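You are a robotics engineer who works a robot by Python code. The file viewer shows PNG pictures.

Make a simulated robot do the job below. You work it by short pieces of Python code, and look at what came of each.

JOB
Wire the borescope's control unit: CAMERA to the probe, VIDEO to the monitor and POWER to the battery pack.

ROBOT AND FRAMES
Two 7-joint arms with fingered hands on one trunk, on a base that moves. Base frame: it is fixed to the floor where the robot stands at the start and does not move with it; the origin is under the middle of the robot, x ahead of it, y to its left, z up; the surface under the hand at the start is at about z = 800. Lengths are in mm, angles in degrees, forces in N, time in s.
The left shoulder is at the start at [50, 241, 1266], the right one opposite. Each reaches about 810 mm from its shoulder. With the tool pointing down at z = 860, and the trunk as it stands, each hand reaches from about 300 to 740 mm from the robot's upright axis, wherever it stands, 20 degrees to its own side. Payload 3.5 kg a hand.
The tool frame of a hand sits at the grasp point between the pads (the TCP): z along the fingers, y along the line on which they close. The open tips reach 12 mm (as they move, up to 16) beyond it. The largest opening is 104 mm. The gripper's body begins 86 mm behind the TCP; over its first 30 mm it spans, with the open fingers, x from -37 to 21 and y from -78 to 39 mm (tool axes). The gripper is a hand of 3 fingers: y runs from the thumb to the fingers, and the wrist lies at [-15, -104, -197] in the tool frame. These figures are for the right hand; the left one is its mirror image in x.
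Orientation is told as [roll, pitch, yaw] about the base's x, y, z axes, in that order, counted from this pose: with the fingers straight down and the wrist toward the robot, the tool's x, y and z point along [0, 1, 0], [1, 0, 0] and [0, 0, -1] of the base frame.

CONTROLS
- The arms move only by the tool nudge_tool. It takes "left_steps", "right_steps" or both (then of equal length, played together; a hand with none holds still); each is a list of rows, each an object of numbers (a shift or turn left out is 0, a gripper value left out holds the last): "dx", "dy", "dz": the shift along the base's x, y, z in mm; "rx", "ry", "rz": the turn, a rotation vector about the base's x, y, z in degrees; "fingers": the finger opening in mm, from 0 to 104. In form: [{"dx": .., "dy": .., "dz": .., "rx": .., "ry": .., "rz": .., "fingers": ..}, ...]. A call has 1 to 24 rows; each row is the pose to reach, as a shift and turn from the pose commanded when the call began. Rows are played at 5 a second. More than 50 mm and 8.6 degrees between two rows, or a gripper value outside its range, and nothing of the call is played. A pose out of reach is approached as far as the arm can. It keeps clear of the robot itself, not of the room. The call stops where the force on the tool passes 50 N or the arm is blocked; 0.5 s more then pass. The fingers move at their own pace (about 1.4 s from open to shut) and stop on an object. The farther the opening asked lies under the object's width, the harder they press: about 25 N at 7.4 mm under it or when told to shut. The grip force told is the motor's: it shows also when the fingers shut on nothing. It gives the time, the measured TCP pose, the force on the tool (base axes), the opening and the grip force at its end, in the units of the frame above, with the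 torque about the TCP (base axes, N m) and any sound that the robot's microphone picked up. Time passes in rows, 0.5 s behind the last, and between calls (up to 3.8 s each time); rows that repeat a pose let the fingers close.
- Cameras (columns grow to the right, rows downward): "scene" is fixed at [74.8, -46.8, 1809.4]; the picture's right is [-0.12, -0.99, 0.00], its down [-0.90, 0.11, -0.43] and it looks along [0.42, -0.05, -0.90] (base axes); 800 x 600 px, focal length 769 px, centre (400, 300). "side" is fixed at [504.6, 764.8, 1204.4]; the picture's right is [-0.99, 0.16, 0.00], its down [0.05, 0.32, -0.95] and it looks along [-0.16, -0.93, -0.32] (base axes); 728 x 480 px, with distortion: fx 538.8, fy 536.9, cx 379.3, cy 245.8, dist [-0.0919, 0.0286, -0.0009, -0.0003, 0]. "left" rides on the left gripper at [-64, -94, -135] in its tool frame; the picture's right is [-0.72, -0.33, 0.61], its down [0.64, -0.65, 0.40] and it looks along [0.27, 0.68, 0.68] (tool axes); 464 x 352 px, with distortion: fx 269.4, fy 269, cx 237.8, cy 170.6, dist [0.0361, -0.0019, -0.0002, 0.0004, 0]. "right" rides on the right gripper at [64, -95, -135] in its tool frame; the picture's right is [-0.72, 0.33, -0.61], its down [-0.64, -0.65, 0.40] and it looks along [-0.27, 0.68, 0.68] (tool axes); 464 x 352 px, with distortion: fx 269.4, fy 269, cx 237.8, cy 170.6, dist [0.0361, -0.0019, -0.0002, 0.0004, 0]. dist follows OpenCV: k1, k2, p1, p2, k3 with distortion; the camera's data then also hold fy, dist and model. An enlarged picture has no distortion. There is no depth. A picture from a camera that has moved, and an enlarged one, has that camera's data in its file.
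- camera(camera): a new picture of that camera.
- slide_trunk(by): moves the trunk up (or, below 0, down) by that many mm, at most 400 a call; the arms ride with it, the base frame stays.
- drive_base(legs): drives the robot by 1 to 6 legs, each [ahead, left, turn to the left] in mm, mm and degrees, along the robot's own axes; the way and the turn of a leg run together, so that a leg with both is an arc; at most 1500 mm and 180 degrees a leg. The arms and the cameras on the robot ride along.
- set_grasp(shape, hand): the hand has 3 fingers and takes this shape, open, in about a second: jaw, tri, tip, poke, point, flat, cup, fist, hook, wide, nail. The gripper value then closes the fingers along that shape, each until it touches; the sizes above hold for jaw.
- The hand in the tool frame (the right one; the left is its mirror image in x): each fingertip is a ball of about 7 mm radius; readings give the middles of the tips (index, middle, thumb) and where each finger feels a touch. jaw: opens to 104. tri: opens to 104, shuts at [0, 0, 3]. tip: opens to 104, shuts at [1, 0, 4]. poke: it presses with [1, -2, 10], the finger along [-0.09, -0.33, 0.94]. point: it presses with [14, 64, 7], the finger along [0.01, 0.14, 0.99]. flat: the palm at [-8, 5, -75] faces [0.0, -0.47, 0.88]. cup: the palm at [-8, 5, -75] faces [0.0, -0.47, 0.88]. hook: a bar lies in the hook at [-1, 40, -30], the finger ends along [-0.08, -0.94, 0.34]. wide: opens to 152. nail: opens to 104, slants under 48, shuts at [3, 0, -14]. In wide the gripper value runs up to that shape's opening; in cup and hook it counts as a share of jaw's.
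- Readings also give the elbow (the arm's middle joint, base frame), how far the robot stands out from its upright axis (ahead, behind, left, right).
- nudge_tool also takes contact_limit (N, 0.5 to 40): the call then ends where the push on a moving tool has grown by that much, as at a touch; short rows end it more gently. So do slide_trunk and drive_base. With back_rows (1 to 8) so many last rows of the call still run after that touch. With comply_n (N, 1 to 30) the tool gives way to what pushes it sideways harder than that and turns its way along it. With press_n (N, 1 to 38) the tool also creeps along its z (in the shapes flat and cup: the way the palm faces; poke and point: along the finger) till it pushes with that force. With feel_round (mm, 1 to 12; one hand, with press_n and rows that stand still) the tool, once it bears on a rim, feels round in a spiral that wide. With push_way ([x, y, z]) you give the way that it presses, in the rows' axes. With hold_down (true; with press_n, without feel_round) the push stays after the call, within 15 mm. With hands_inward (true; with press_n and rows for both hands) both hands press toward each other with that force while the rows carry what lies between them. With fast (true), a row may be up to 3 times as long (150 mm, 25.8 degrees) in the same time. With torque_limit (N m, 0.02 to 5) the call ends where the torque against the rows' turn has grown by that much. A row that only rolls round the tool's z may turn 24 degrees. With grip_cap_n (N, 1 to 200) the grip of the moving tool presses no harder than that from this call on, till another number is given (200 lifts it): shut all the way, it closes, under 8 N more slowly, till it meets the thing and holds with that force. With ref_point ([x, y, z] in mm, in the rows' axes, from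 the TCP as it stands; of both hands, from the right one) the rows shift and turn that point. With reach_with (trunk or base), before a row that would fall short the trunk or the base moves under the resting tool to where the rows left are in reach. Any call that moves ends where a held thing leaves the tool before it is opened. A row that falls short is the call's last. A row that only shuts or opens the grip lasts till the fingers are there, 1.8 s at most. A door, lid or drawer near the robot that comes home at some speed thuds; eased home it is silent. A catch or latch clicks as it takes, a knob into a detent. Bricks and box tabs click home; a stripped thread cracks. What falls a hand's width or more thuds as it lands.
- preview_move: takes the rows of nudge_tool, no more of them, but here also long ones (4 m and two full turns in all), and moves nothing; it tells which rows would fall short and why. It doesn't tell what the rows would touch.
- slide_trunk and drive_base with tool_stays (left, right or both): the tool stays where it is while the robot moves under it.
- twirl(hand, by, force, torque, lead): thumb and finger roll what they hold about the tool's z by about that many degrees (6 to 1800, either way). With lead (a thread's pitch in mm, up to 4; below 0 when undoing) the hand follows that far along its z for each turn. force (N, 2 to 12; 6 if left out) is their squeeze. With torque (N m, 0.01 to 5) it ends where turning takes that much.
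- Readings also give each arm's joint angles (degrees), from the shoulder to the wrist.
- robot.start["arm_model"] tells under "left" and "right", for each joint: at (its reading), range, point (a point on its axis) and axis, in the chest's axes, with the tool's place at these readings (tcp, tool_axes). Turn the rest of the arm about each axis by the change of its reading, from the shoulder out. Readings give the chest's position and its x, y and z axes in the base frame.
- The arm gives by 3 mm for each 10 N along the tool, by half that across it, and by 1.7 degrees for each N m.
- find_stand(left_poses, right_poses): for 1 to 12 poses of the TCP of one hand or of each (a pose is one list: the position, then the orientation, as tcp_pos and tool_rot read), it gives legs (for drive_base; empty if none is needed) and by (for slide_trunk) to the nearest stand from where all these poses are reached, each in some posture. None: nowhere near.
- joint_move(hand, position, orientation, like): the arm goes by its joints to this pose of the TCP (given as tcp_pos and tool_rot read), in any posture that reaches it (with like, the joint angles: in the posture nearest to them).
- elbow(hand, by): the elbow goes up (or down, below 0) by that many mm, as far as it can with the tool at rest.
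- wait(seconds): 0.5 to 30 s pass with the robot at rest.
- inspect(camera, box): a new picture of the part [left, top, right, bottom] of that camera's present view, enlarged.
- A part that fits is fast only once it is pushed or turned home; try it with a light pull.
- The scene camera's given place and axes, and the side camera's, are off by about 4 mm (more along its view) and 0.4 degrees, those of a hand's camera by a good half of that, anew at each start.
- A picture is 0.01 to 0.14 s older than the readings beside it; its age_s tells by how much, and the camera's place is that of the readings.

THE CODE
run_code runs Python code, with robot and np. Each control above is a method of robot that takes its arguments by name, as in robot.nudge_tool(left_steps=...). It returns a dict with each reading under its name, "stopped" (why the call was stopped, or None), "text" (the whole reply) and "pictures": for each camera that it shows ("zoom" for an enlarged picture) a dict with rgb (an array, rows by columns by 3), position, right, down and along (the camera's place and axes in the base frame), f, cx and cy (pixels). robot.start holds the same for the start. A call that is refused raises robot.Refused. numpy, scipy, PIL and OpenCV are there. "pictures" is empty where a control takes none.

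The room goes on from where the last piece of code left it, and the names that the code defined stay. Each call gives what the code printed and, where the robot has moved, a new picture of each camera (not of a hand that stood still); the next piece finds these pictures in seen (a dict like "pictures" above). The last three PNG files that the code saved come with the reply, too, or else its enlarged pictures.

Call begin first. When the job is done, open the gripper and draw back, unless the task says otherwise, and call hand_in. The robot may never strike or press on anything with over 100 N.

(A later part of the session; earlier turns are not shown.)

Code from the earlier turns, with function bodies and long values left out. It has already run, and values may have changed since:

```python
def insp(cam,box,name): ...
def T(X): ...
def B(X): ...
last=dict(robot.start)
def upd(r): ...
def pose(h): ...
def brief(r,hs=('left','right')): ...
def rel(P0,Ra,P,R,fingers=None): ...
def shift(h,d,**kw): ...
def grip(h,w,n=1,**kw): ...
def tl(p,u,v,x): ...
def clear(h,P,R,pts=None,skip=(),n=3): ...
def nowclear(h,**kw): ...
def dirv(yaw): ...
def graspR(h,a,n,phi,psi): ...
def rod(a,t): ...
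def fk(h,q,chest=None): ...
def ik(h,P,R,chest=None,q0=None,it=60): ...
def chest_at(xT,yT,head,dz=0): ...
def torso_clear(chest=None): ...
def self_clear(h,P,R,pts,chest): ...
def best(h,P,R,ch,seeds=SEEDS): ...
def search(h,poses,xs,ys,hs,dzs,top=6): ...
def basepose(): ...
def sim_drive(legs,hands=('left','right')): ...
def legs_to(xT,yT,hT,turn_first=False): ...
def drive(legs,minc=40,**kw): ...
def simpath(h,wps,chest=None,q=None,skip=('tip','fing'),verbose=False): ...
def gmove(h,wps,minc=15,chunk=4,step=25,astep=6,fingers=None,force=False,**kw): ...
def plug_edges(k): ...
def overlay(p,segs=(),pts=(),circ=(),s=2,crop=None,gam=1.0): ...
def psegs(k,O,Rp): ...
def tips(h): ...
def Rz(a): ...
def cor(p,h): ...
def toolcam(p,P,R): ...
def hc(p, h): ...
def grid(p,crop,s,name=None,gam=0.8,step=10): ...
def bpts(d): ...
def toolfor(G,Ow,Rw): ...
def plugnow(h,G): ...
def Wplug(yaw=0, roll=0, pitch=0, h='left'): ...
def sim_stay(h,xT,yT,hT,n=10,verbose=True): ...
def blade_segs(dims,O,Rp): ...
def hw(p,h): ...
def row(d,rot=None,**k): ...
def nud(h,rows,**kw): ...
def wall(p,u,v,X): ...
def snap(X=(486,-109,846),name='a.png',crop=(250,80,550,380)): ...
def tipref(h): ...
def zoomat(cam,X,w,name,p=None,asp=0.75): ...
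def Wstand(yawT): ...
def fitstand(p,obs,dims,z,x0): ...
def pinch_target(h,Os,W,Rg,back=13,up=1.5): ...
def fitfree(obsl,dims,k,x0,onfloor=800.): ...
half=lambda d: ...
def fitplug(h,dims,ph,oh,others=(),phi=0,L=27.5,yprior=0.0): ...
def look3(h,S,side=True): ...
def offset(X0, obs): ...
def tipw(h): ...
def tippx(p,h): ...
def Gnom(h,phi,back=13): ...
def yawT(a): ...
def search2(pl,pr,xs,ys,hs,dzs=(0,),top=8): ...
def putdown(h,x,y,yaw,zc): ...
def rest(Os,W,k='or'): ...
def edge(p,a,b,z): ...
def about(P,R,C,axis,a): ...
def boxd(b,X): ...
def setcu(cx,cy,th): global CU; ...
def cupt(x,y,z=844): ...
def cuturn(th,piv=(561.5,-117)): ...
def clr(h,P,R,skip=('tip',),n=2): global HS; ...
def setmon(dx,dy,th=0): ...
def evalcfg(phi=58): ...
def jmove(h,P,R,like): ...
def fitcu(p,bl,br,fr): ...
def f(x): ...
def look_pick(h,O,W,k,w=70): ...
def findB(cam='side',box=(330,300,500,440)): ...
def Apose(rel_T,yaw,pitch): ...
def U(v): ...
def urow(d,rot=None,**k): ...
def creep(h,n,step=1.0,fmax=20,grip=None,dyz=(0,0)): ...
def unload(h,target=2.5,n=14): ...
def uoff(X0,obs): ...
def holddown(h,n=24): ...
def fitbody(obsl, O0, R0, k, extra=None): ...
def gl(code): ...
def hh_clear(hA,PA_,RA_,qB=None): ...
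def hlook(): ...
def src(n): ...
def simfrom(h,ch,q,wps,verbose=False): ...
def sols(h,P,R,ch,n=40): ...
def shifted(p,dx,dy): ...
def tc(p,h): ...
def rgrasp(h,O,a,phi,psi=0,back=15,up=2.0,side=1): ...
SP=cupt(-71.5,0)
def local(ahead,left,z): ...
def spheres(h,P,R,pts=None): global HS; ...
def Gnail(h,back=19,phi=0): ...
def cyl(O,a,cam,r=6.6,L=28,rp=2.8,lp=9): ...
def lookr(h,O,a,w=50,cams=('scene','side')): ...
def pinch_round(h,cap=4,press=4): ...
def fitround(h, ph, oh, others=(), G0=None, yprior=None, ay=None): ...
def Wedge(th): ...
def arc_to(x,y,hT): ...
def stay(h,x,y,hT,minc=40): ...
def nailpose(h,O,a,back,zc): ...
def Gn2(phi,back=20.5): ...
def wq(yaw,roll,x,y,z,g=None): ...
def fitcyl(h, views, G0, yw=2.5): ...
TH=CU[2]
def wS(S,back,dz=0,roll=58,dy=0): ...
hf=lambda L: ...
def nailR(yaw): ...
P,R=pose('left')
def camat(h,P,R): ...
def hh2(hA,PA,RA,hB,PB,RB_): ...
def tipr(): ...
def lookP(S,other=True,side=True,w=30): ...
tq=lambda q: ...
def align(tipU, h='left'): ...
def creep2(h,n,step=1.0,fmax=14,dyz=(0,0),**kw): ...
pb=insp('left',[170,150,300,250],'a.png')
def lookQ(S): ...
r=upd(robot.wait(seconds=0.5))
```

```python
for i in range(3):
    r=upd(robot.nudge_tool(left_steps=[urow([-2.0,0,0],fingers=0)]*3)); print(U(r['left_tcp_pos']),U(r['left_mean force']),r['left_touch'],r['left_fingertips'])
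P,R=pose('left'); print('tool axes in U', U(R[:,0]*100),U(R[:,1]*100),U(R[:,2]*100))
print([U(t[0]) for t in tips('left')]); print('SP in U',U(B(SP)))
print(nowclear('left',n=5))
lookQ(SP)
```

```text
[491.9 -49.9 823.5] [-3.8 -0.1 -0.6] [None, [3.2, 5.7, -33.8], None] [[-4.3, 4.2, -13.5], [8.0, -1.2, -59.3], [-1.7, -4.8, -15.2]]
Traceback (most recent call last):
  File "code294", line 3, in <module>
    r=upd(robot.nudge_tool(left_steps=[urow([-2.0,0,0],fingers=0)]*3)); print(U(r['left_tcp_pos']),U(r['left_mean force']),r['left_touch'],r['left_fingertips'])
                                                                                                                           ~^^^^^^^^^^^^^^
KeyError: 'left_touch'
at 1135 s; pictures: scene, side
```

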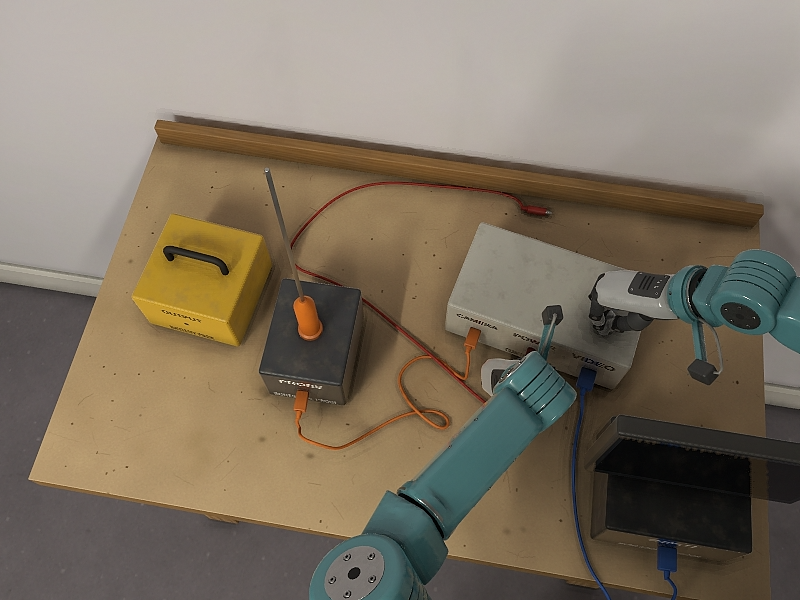

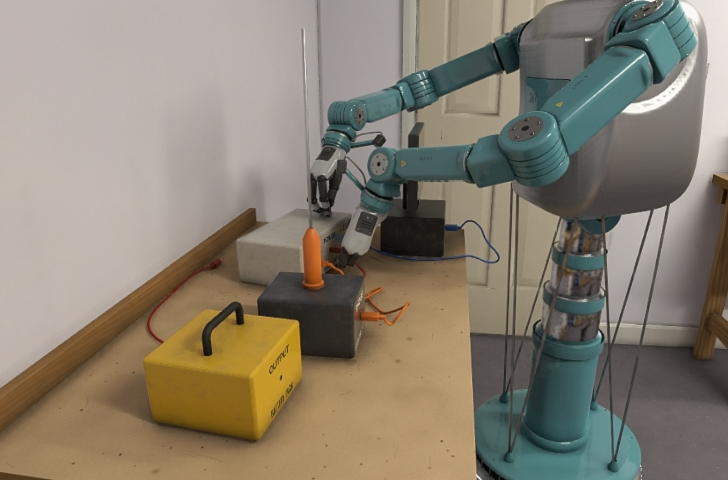

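```python
r=last; print(U(r['left_tcp_pos']),U(r['left_mean force']),r['left_fingertips'])
P,R=pose('left'); print('tool axes in U', U(R[:,0]*100),U(R[:,1]*100),U(R[:,2]*100))
print([U(t[0]) for t in tips('left')]); print('SP in U',U(B(SP)))
print(nowclear('left',n=5))
print('plug front/back/relief in tool', [np.round(R.T@(B(SP)-B(Rz(TH)@np.array([d,0,0]))-P),1) for d in (1,28,38)])
lookQ(SP)
```

```text
[489.7 -48.4 823.8] [-1.2  0.2  0.1] [[-4.3, 4.2, -13.5], [8.0, -1.2, -59.3], [-1.7, -4.8, -15.2]]
tool axes in U [-84.7 -38.7 -36.4] [ -9.8  78.7 -60.9] [ 52.2 -48.  -70.5]
[array([485.8, -36.9, 832.3]), array([452. , -23.9, 863.4]), array([483.6, -44.2, 838.1])]
SP in U [506.8 -30.2 844. ]
[('fing/table', 9), ('fing/cu', 13), ('tip/cu', 15), ('fing/orcam', 17), ('tip/table', 22)]
plug front/back/relief in tool [array([-28.1,   0.4, -14.5]), array([ -5.2,   3.1, -28.6]), array([  3.2,   4.1, -33.8])]
at 1138 s; pictures: b.png, c.png, a.png
```

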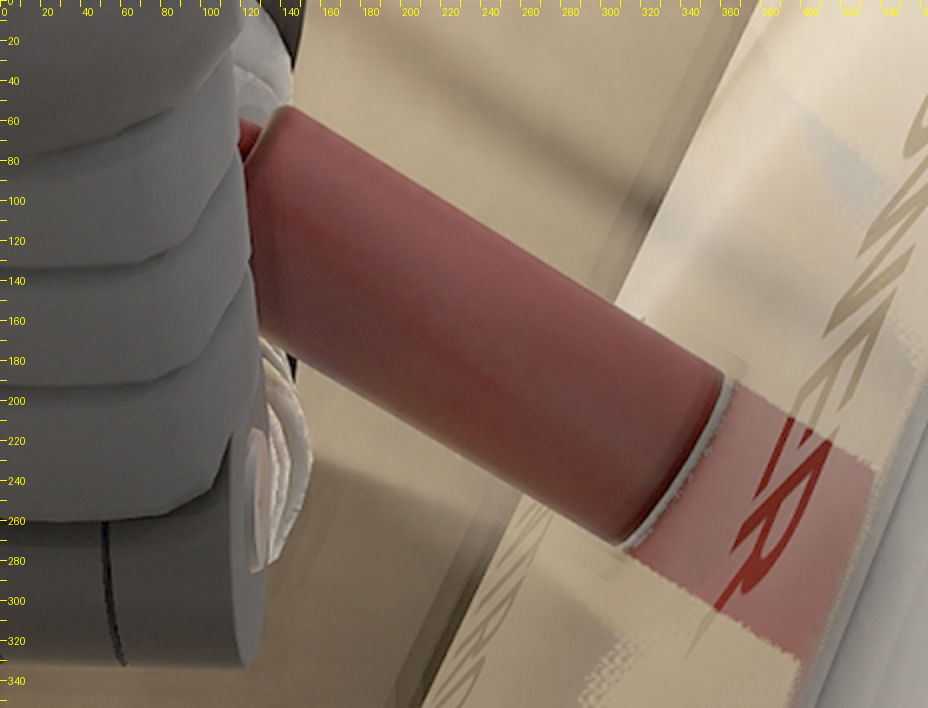

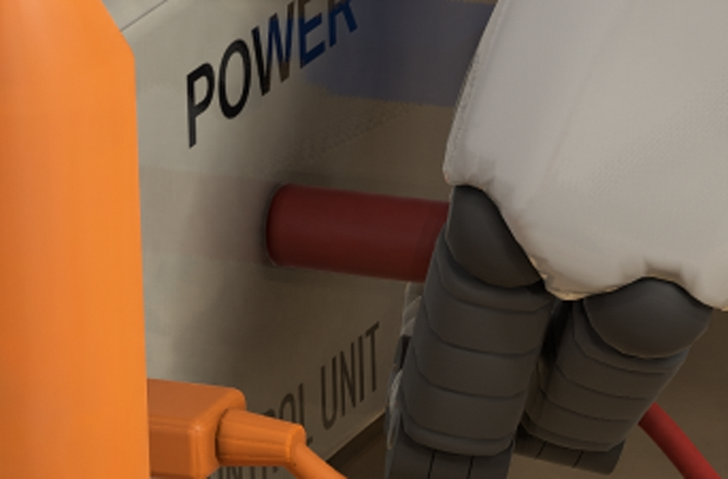

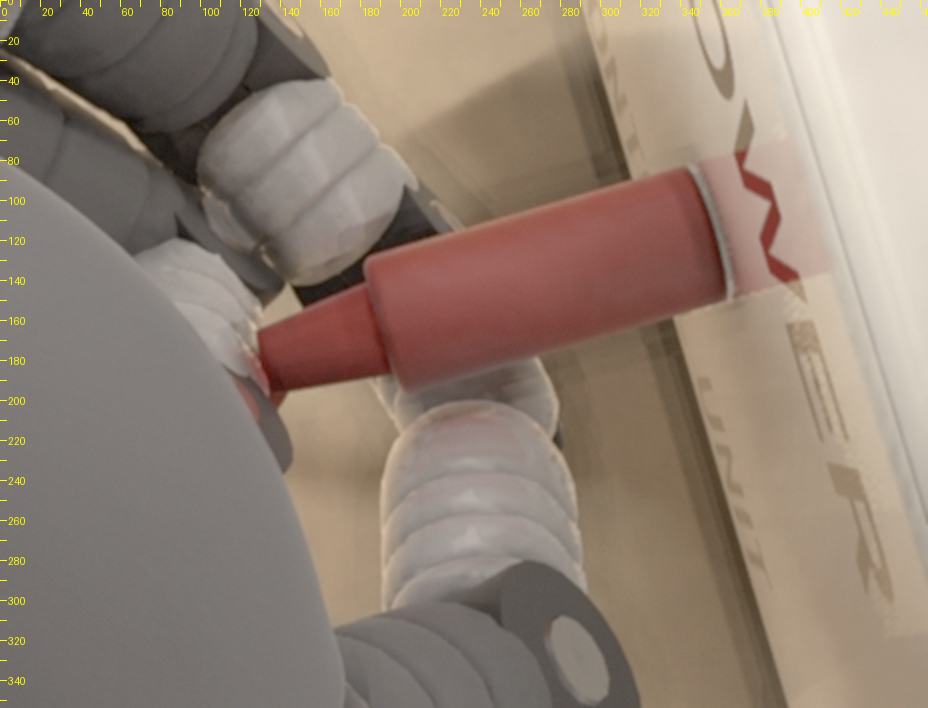

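```python
def toolrow(h,d,**k):
    P,R=pose(h); v=R@np.array(d,float); o={'dx':float(v[0]),'dy':float(v[1]),'dz':float(v[2])}; o.update(k); return o
r=upd(robot.nudge_tool(left_steps=[urow([-1.5,0,0],fingers=0)]*2,grip_cap_n=6))
for w,dz in ((8,-1),(14,-3),(20,-4)):
    r=upd(robot.nudge_tool(left_steps=[toolrow('left',[0,0,dz],fingers=w)]*3)); print(w,r['left_width'],U(r['left_tcp_pos']),U(r['left_mean force']),r.get('left_touch'),r['left_fingertips'],r.get('heard'))
    if np.linalg.norm(r['left_mean force'])>3.5: break
lookQ(SP)
```

```text
8 8.4 [487.5 -50.1 824.2] [-0.4 -0.1  1.1] None [[-2.5, 12.2, -12.7], [9.4, -4.1, -46.3], [-3.6, -12.3, -13.9]] None
14 13.8 [487.1 -47.9 827.2] [-0.2 -0.8  0.1] None [[-2.5, 13.8, -13.2], [9.9, -3.2, -46.2], [-2.6, -15.2, -14.9]] None
20 19.7 [483.7 -46.7 829.7] [0.4 0.2 0. ] None [[-3.5, 16.8, -12.7], [9.1, -3.9, -48.4], [-3.0, -17.5, -15.2]] None
at 1143 s; pictures: scene, left, side, b.png, c.png, a.png
```

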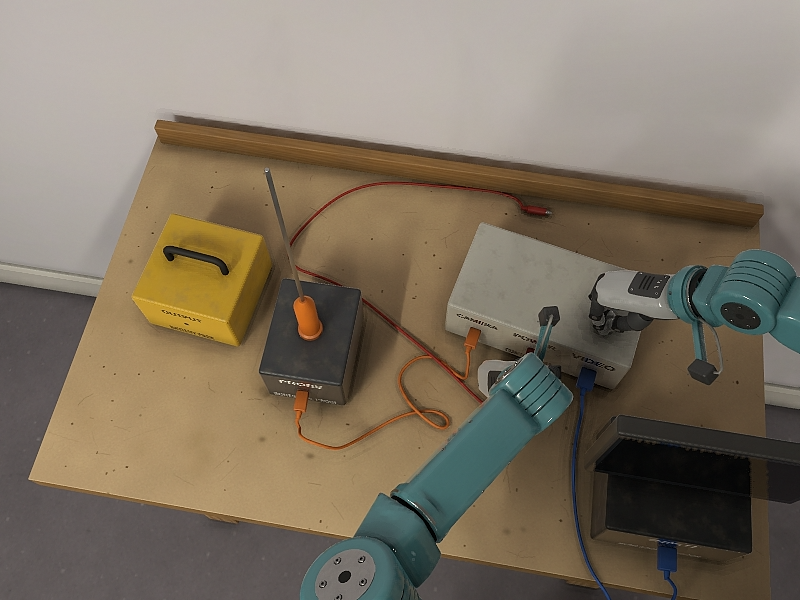

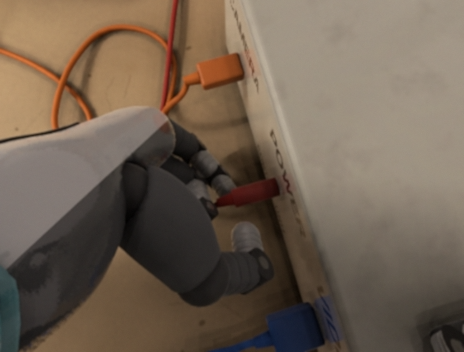

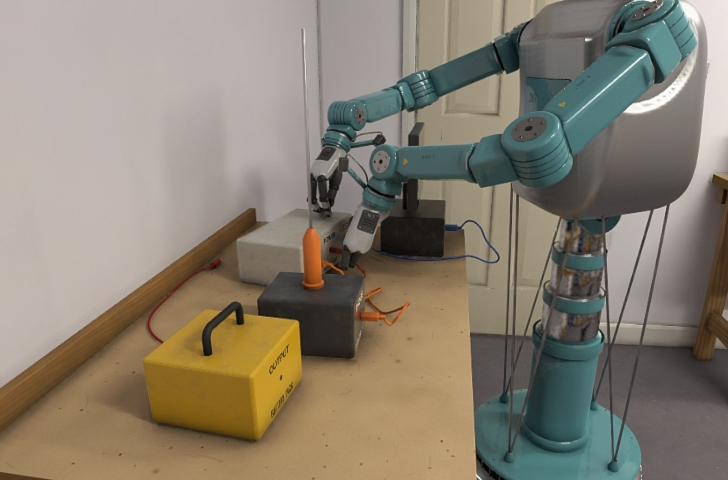

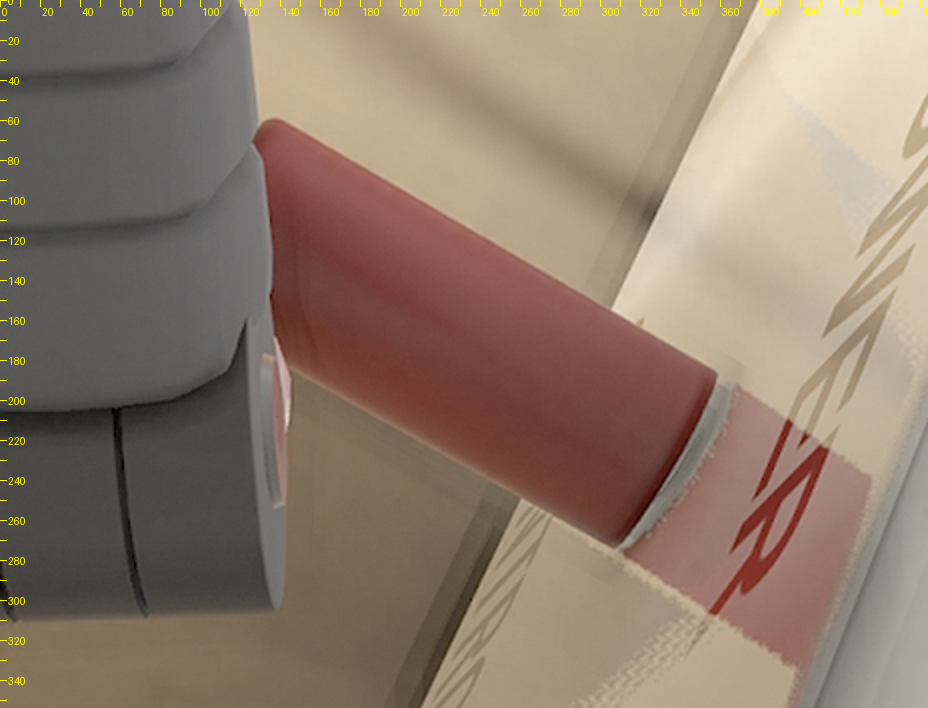

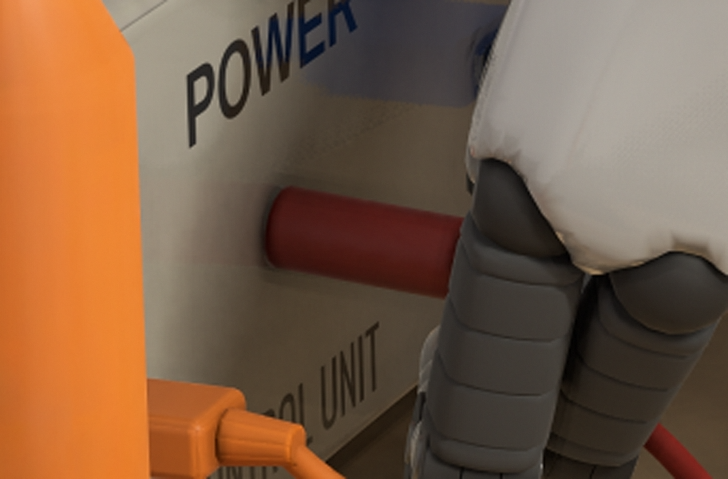

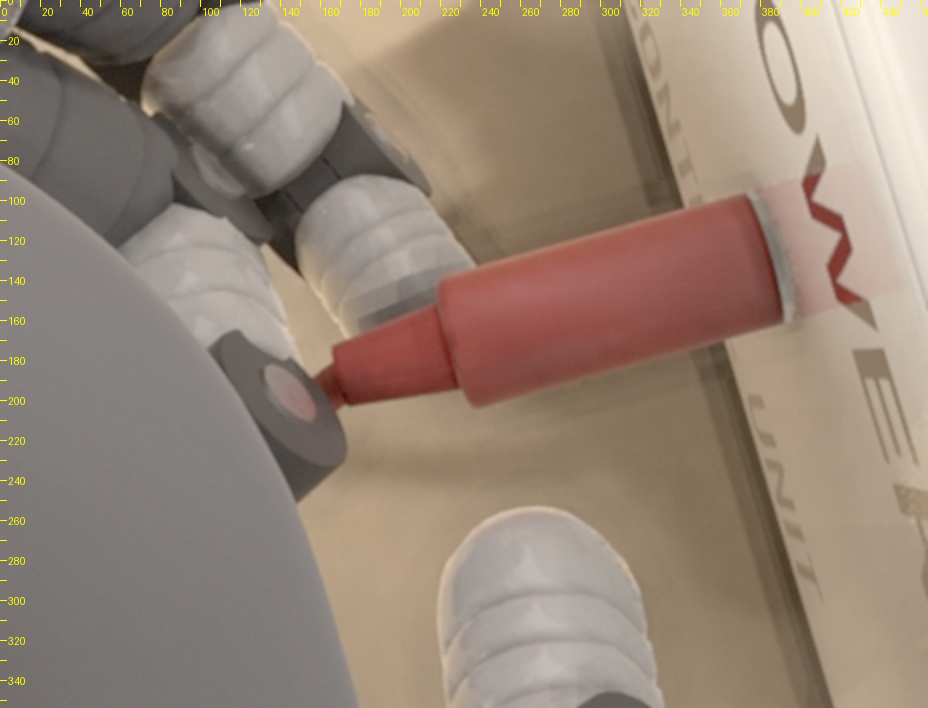

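```python
P,R=pose('left')
tgt=B(SP)-B(Rz(TH)@np.array([21,0,1.3]))
cur=P+R@np.array([-3.2,-0.3,-14.2])
print('shift U',U(tgt-cur),'tool',np.round(R.T@(tgt-cur),1))
d=tgt-cur
rows=[{'dx':float(d[0]*k),'dy':float(d[1]*k),'dz':float(d[2]*k),'fingers':22.} for k in (0.33,0.66,1,1,1)]
r=upd(robot.nudge_tool(left_steps=rows,contact_limit=3)); print(r['stopped'],r['left_width'],U(r['left_tcp_pos']),U(r['left_wrist_force']),r.get('left_touch'),r['left_fingertips'],r.get('heard'))
print(nowclear('left',n=5))
lookQ(SP)
```

```text
shift U [6.8 8.7 1.6] tool [-9.7  5.2 -1.8]
stopped in row 4 (left hand): the force on the tool changed by as much as was asked; the commanded pose now lies on the row's line, as far along as the tool got 22.2 [486.6 -39.6 830.8] [-2.4 -0.   0.2] [None, [4.8, 1.4, -26.4], None] [[-2.7, 18.5, -13.4], [9.5, -3.9, -47.2], [-3.2, -19.5, -14.3]] None
[('fing/orcam', 13), ('fing/cu', 15), ('fing/table', 16), ('tip/cu', 18), ('tip/table', 29)]
at 1145 s; pictures: scene, left, side, b.png, c.png, a.png
```

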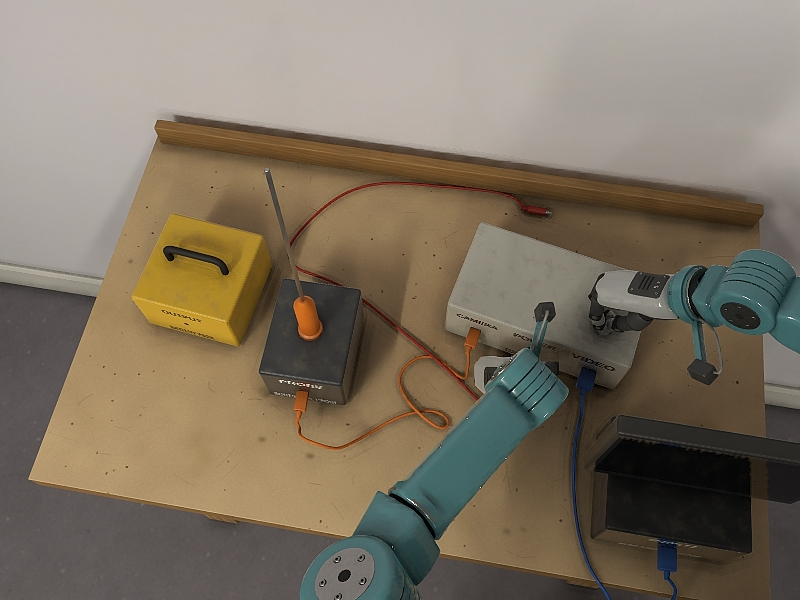

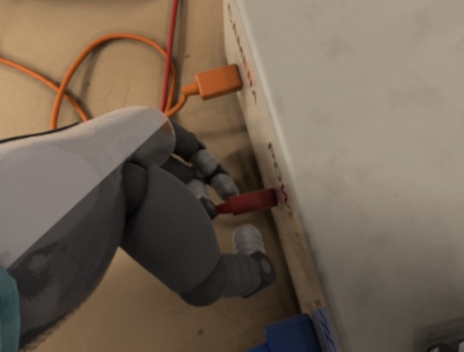

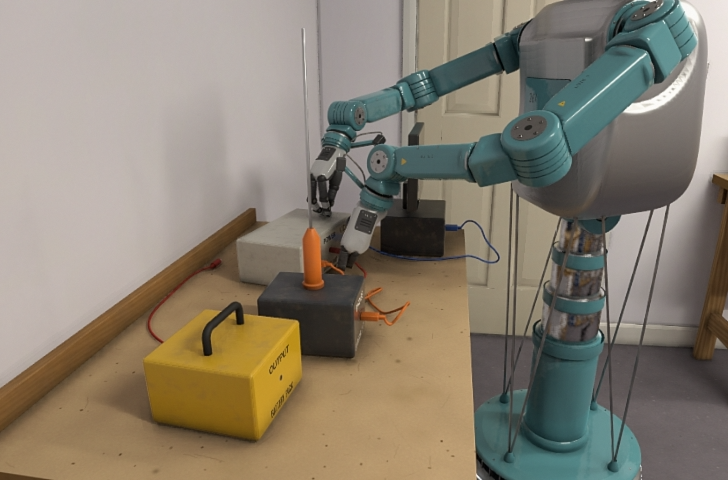

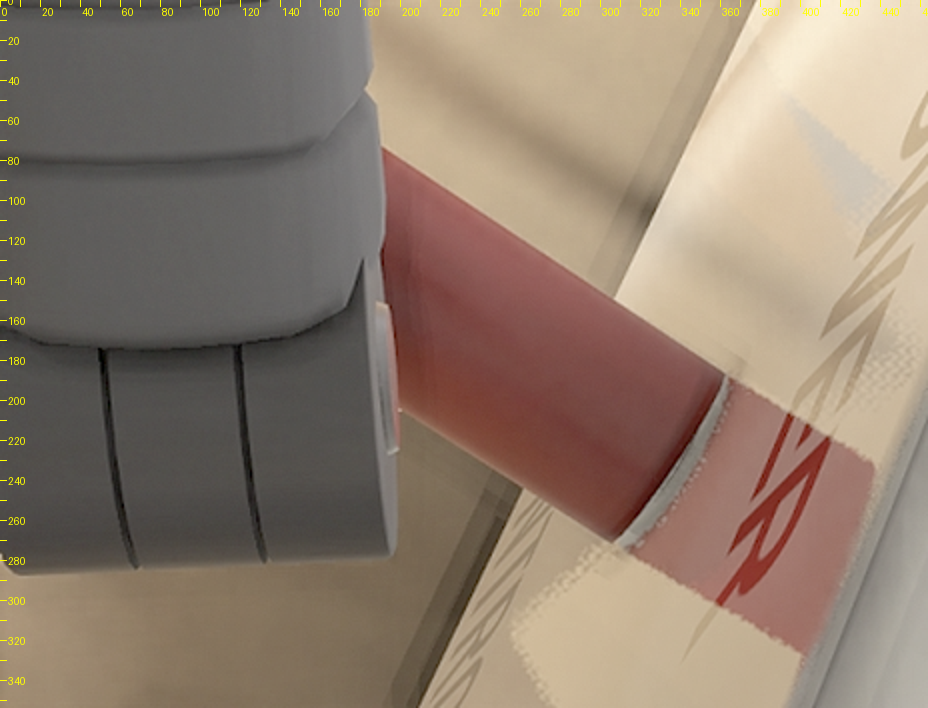

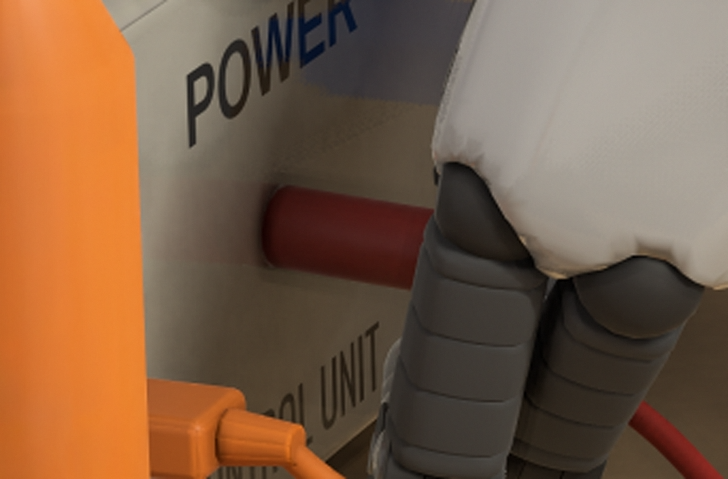

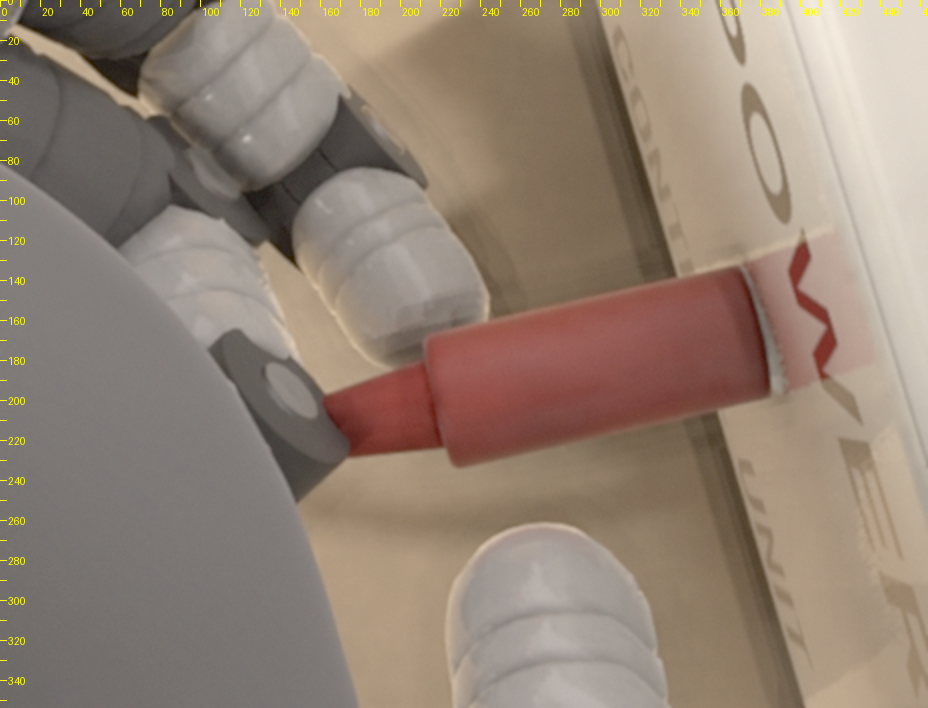

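```python
from scipy.spatial.transform import Rotation as Rot
r=upd(robot.nudge_tool(left_steps=[urow([-1.5,0,0.3],fingers=22)]*3)); print(U(r['left_tcp_pos']),U(r['left_mean force']),r.get('left_touch'))
P,R=pose('left'); c=np.array([-3.0,-0.4,-13.9])
for ang in (-20,-15,-10,0,10,15):
    R2=R@Rot.from_rotvec([0,np.radians(ang),0]).as_matrix()
    tgt=B(SP)-B(Rz(TH)@np.array([22,0,1.0]))
    P2=tgt-R2@c
    a=B(Rz(TH)@np.array([1.,0,0]))
    kn=P2+R2@np.array([9.5,1.4,-30.]); v=kn-B(SP); 
    print(ang,'z·a',round(float(np.degrees(np.arcsin(R2[:,2]@a))),1),'knuckle off axis',np.round(np.linalg.norm(v-(v@a)*a),1),round(v@a,1),simpath('left',[(P2,R2)]),clear('left',P2,R2,n=4))
```

```text
[486.9 -40.9 829.9] [ 0.1 -0.1 -0.2] None
-20 z·a 51.2 knuckle off axis 0.7 -42.5 (('wrist/screen', 7), ('fing/cu', 12), np.float64(0.0), array([ 48,  18, -71,  79,  15, -60, 164])) [('wrist/screen', 7), ('fing/cu', 12), ('tip/cu', 15), ('fing/table', 18)]
-15 z·a 46.3 knuckle off axis 1.3 -42.4 (('wrist/screen', 14), ('fing/cu', 12), np.float64(0.0), array([ 51,  18, -72,  78,  22, -61, 157])) [('fing/cu', 12), ('wrist/screen', 14), ('tip/cu', 15), ('fing/orcam', 17)]
-10 z·a 41.3 knuckle off axis 3.0 -42.1 (('wrist/screen', 20), ('fing/cu', 12), np.float64(0.0), array([ 53,  17, -72,  76,  29, -62, 151])) [('fing/cu', 12), ('fing/orcam', 15), ('tip/cu', 15), ('fing/table', 18)]
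0 z·a 31.4 knuckle off axis 6.4 -41.2 (('wrist/screen', 34), ('fing/orcam', 11), np.float64(0.1), array([ 57,  15, -72,  70,  40, -65, 138])) [('fing/orcam', 11), ('fing/cu', 13), ('tip/cu', 15), ('fing/table', 17)]
10 z·a 21.5 knuckle off axis 9.6 -39.6 (('hand/cu', 32), ('fing/orcam', 9), np.float64(0.0), array([ 61,  12, -72,  60,  50, -70, 125])) [('fing/orcam', 9), ('fing/cu', 13), ('tip/cu', 15), ('fing/table', 17)]
15 z·a 16.5 knuckle off axis 11.1 -38.7 (('hand/cu', 27), ('fing/orcam', 9), np.float64(0.0), array([ 63,   9, -72,  54,  54, -72, 118])) [('fing/orcam', 9), ('fing/cu', 12), ('tip/cu', 15), ('fing/table', 17)]
at 1145 s; pictures: scene, side
```

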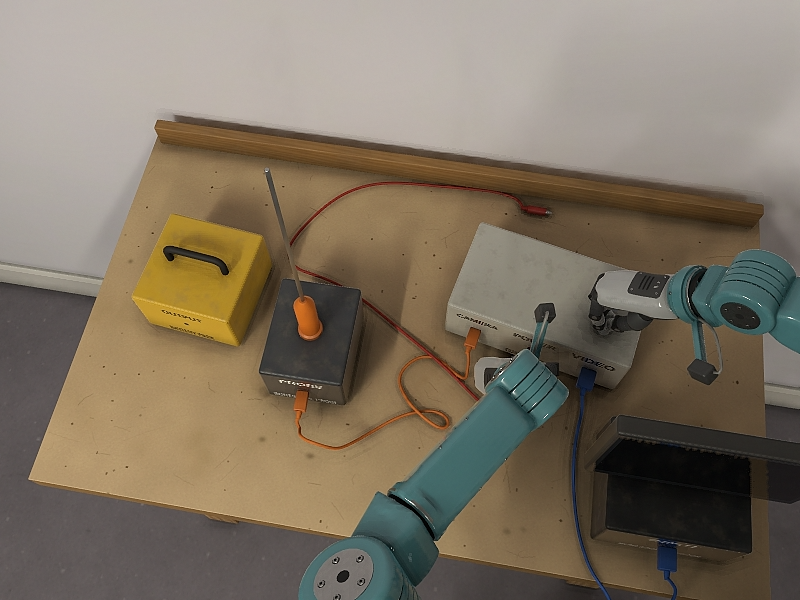

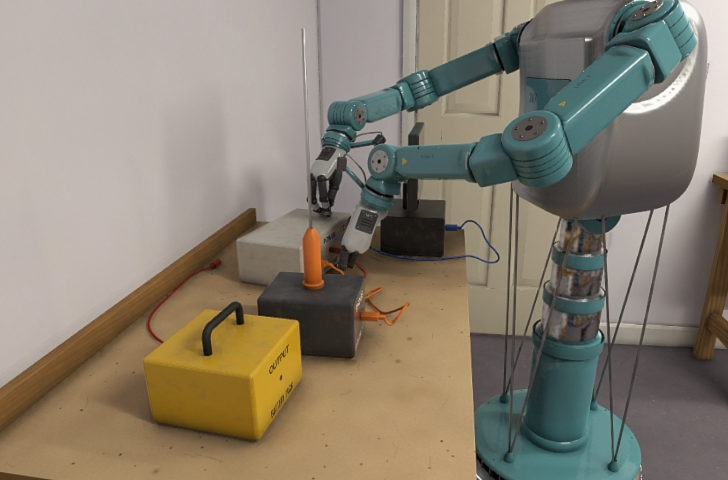

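```python
P,R=pose('left'); c=np.array([-3.0,-0.4,-13.9]); cur=P+R@c
R2=R@Rot.from_rotvec([0,np.radians(15),0]).as_matrix()
tgt=B(SP)-B(Rz(TH)@np.array([22,0,1.2]))
rows=[]
for k in (0.33,0.66,1.0):
    Rk=R@Rot.from_rotvec([0,np.radians(15*k),0]).as_matrix(); rows.append(rel(P,R,cur-Rk@c,Rk,22))
for k in (0.33,0.66,1.0,1.0):
    rows.append(rel(P,R,cur+(tgt-cur)*k-R2@c,R2,22))
r=upd(robot.nudge_tool(left_steps=rows,contact_limit=2.5)); print(r['stopped'],r['left_width'],U(r['left_tcp_pos']),U(r['left_wrist_force']),r.get('left_touch'),r['left_fingertips'],r.get('heard'))
P,R=pose('left'); print('tip centre',U(P+R@c),'target',U(tgt))
print(nowclear('left',n=5))
lookQ(SP)
```

```text
None 22.2 [485.9 -38.6 832.7] [-0.4  0.7 -0.2] None [[-3.5, 18.9, -12.7], [9.5, -3.9, -47.2], [-3.2, -19.5, -14.3]] None
tip centre [484.9 -30.3 844.2] target [484.8 -30.2 842.8]
[('fing/orcam', 7), ('fing/cu', 14), ('tip/cu', 16), ('fing/table', 17), ('hand/cu', 28)]
at 1147 s; pictures: scene, left, side, b.png, c.png, a.png
```

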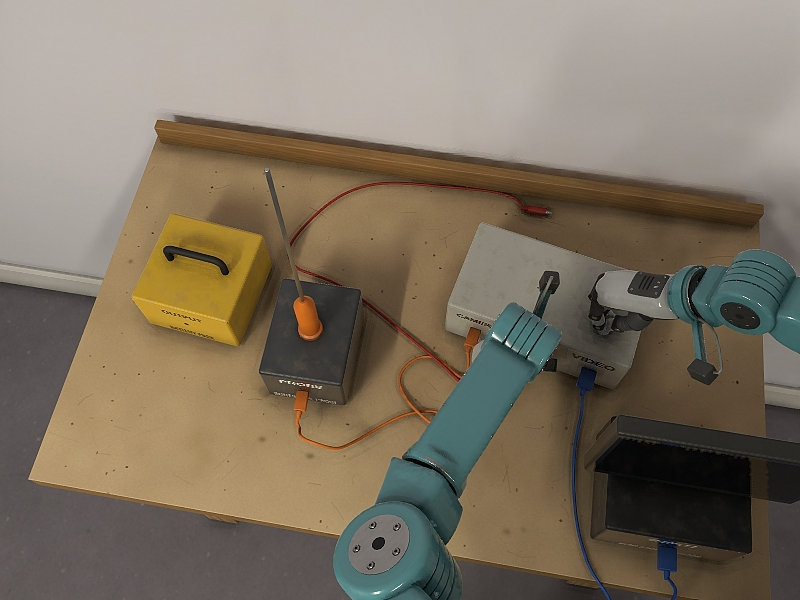

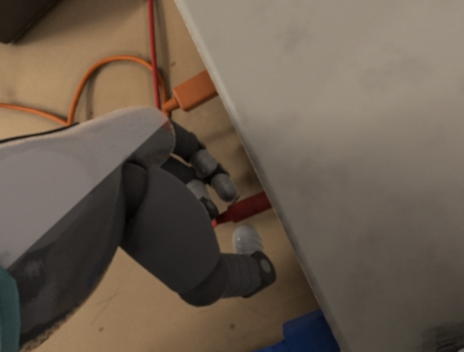

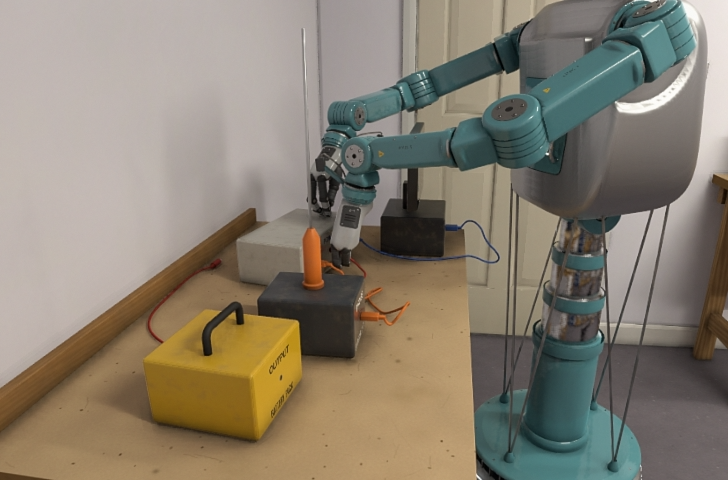

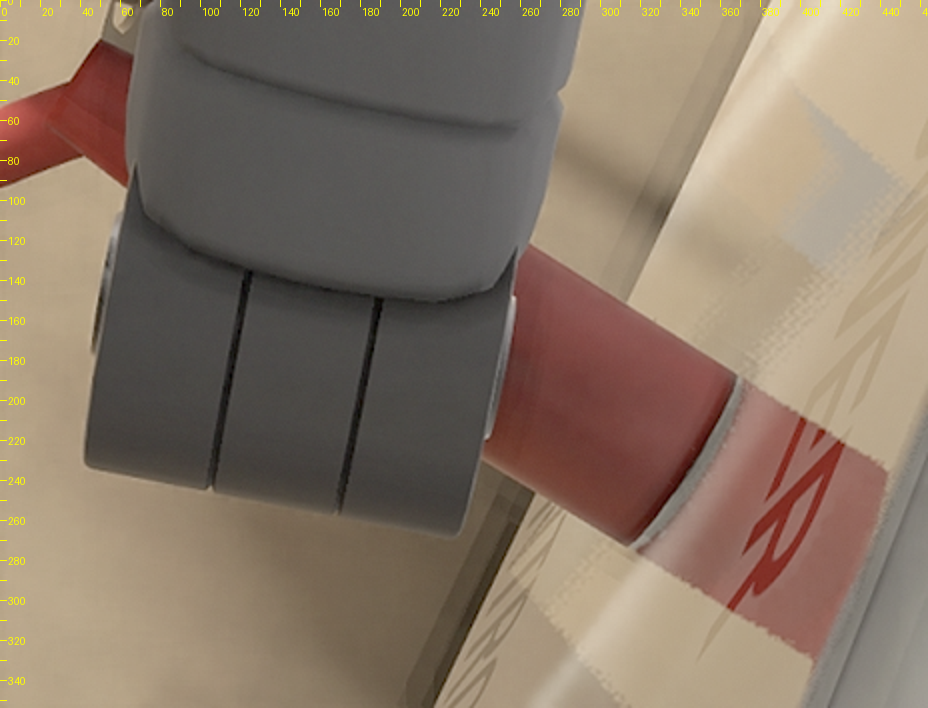

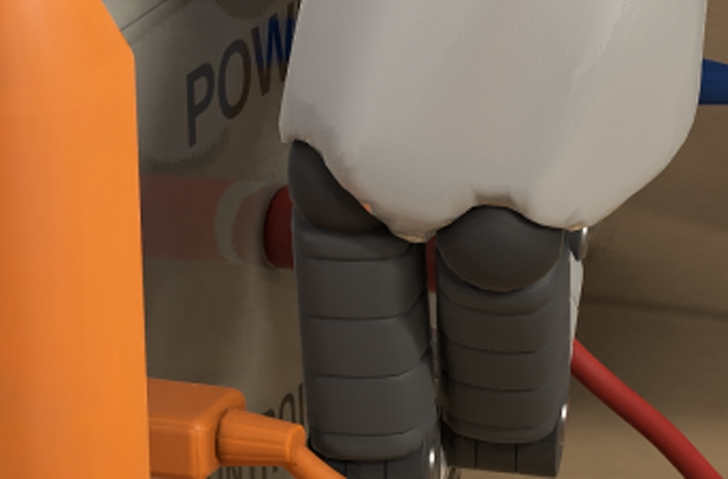

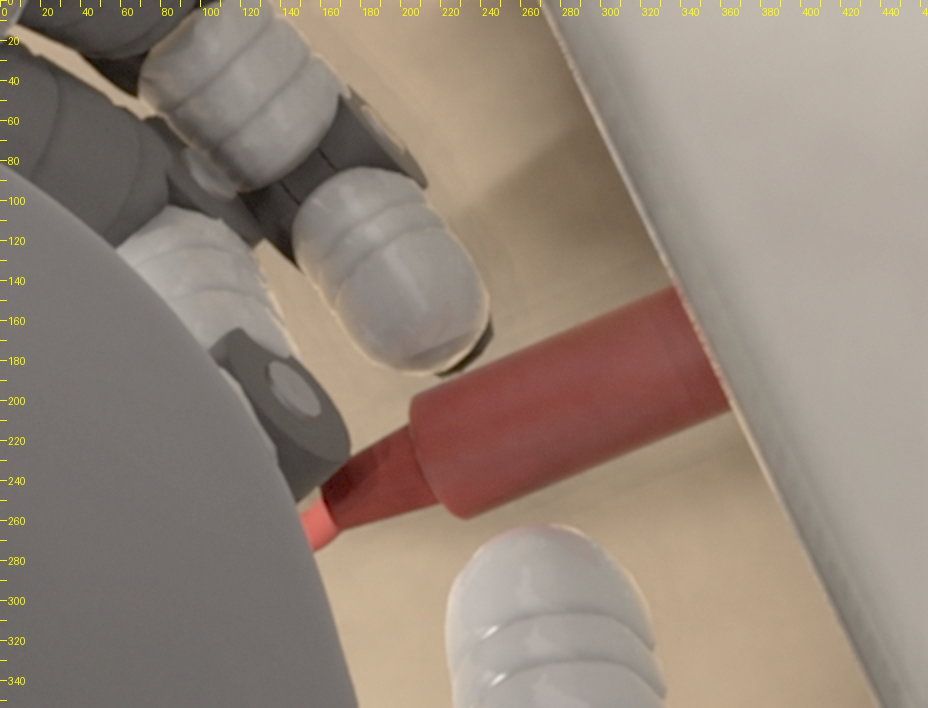

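```python
r=upd(robot.nudge_tool(left_steps=[urow([1.5,0,-0.3],fingers=22)]*2))
r=upd(robot.nudge_tool(left_steps=[{'fingers':0.}]*4,grip_cap_n=6)); print(r['stopped'],r['left_width'],r['left_gripper_force'],U(r['left_tcp_pos']),U(r['left_mean force']),r.get('left_touch'),r['left_fingertips'],r.get('heard'))
lookQ(SP)
```

```text
None 6.0 6.2 [486.6 -38.4 832.4] [-0.5  0.2 -0.1] [[-3.1, 5.5, -14.0], None, [-3.0, -6.6, -14.8]] [[-4.1, 9.7, -12.7], [8.9, -3.9, -57.4], [-3.4, -13.2, -15.9]] None
at 1150 s; pictures: scene, left, side, b.png, c.png, a.png
```

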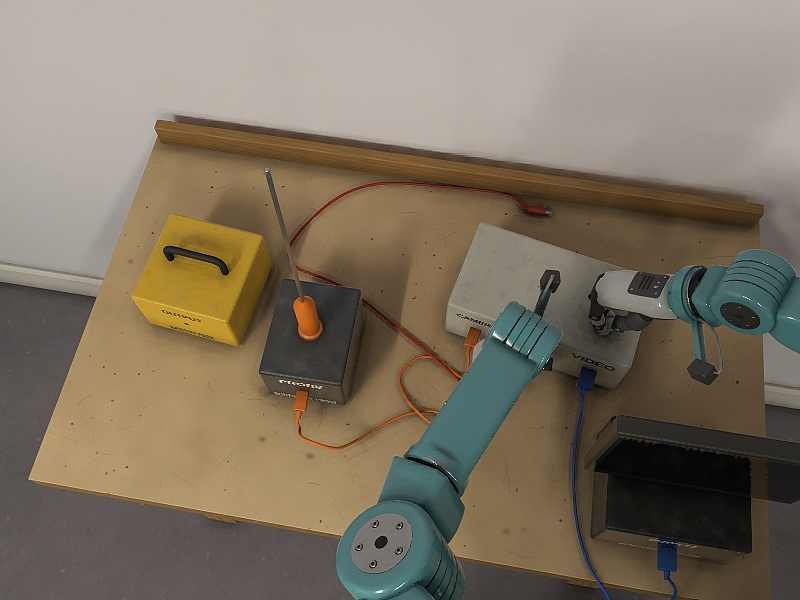

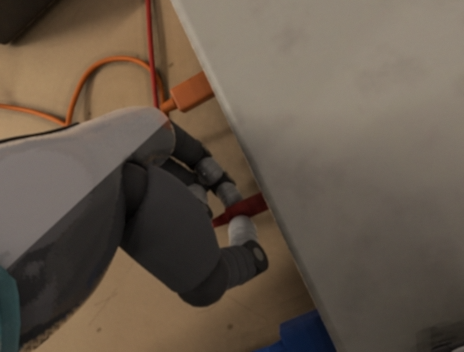

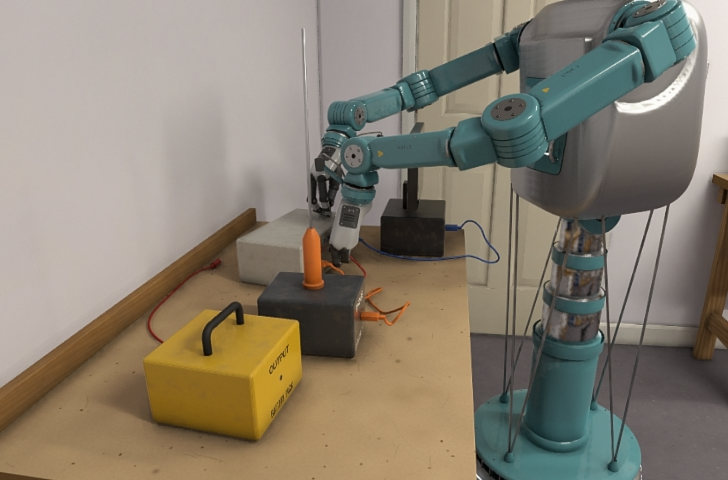

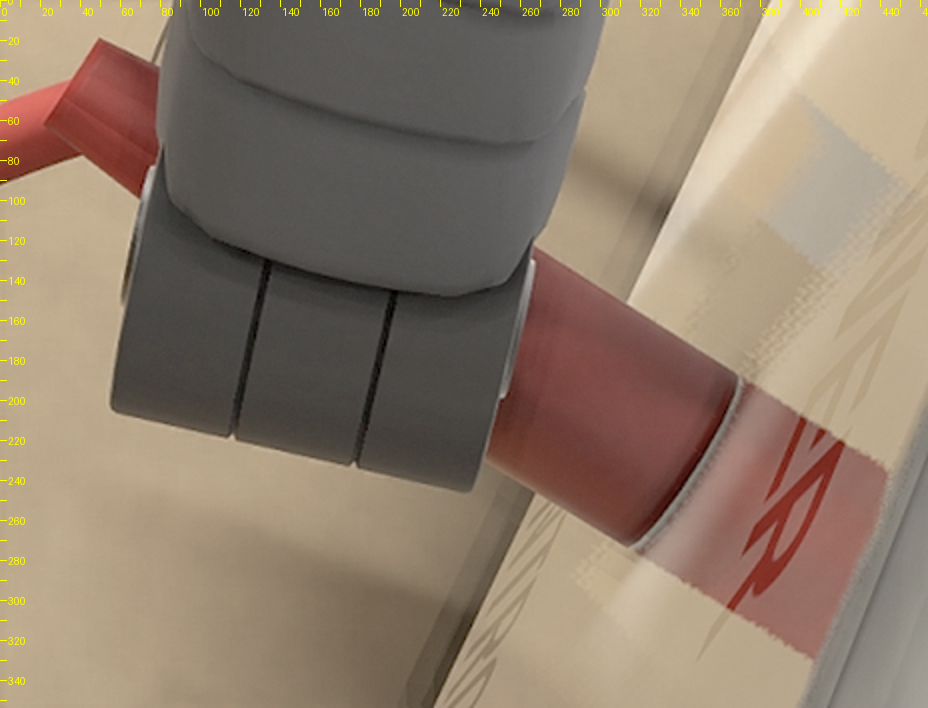

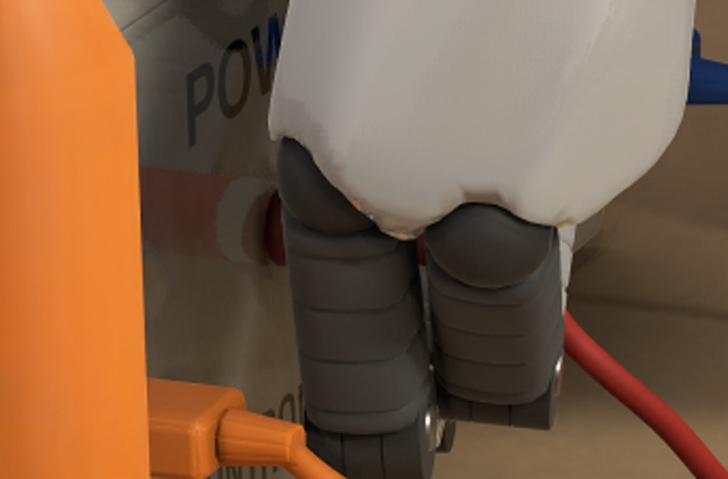

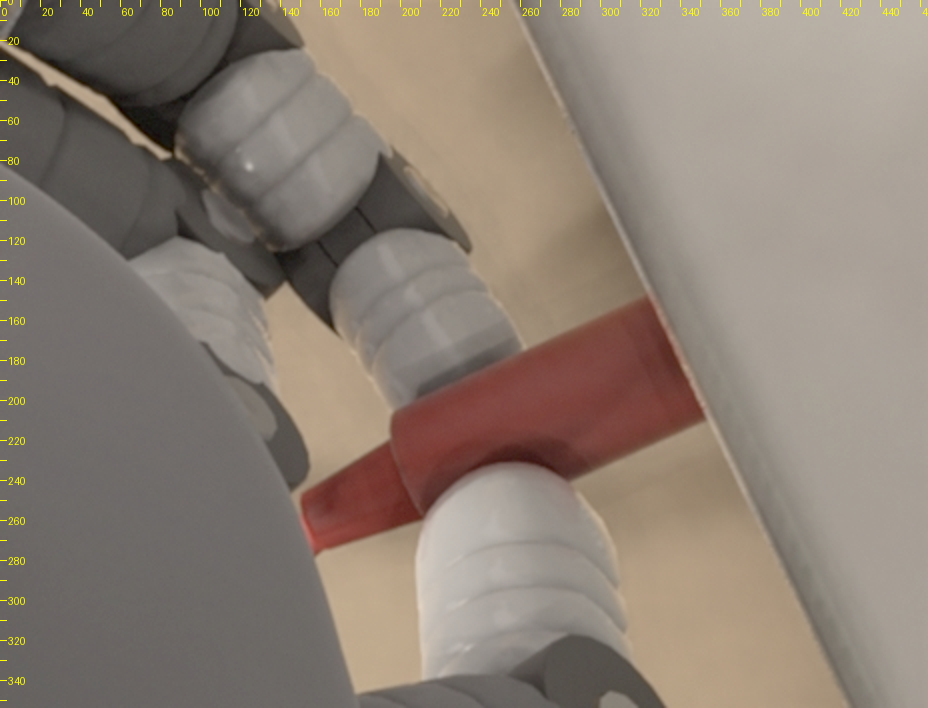

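```python
robot.nudge_tool(left_steps=[{'fingers':0.}]*2,grip_cap_n=8)
n=0
for i in range(6):
    r=upd(robot.nudge_tool(left_steps=[urow([-0.8,0,0],fingers=0)]*3)); F=U(r['left_mean force']); n+=1
    print(U(r['left_tcp_pos']),F,r['left_gripper_force'],r['left_fingertips'][0],r['left_fingertips'][2],r.get('heard'))
    if F[0]>2.8 or r.get('heard'): break
pr=zoomat('right',B(SP)-B(Rz(TH)@np.array([10,0,0])),60,'a.png'); grid(pr,(0,0,464,354),2,'a.png',gam=0.6)
for i in range(n+6):
    r=upd(robot.nudge_tool(left_steps=[urow([0.8,0,0],fingers=0)]*3)); F=U(r['left_mean force'])
    print(U(r['left_tcp_pos']),F,r['left_gripper_force'],r['left_fingertips'][0],r['left_fingertips'][2],r.get('heard'))
    if F[0]<-4 or r.get('heard'): break
pr=zoomat('right',B(SP)-B(Rz(TH)@np.array([10,0,0])),60,'b.png'); grid(pr,(0,0,464,354),2,'b.png',gam=0.6)
```

```text
[486.4 -38.4 832.5] [0.7 0.1 0.1] 8.1 [-3.3, 9.2, -12.3] [-2.8, -12.9, -15.1] None
[485.7 -38.9 832.1] [ 3.  -0.3 -0.1] 7.7 [-3.3, 9.2, -12.3] [-2.8, -12.9, -15.1] None
[485.8 -39.  832.1] [ 2.3  0.2 -0.1] 7.8 [-3.3, 9.2, -12.3] [-2.8, -12.9, -15.1] None
[486.3 -38.9 832.1] [ 0.4 -0.1 -0.2] 7.9 [-3.3, 9.2, -12.3] [-2.8, -12.9, -15.1] None
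[488.9 -38.4 831.9] [-0.7 -0.5 -0.4] 8.0 [-3.3, 9.2, -12.3] [-2.8, -12.9, -15.1] None
[489.2 -38.3 831.9] [-1.7 -0.6 -0.1] 8.1 [-3.3, 9.2, -12.3] [-2.8, -12.9, -15.1] None
[488.5 -38.7 830.3] [-4.2 -0.4 -0.1] 7.6 [-3.3, 9.2, -12.3] [-2.0, -13.3, -14.9] None
at 1155 s; pictures: scene, side, a.png, b.png
```

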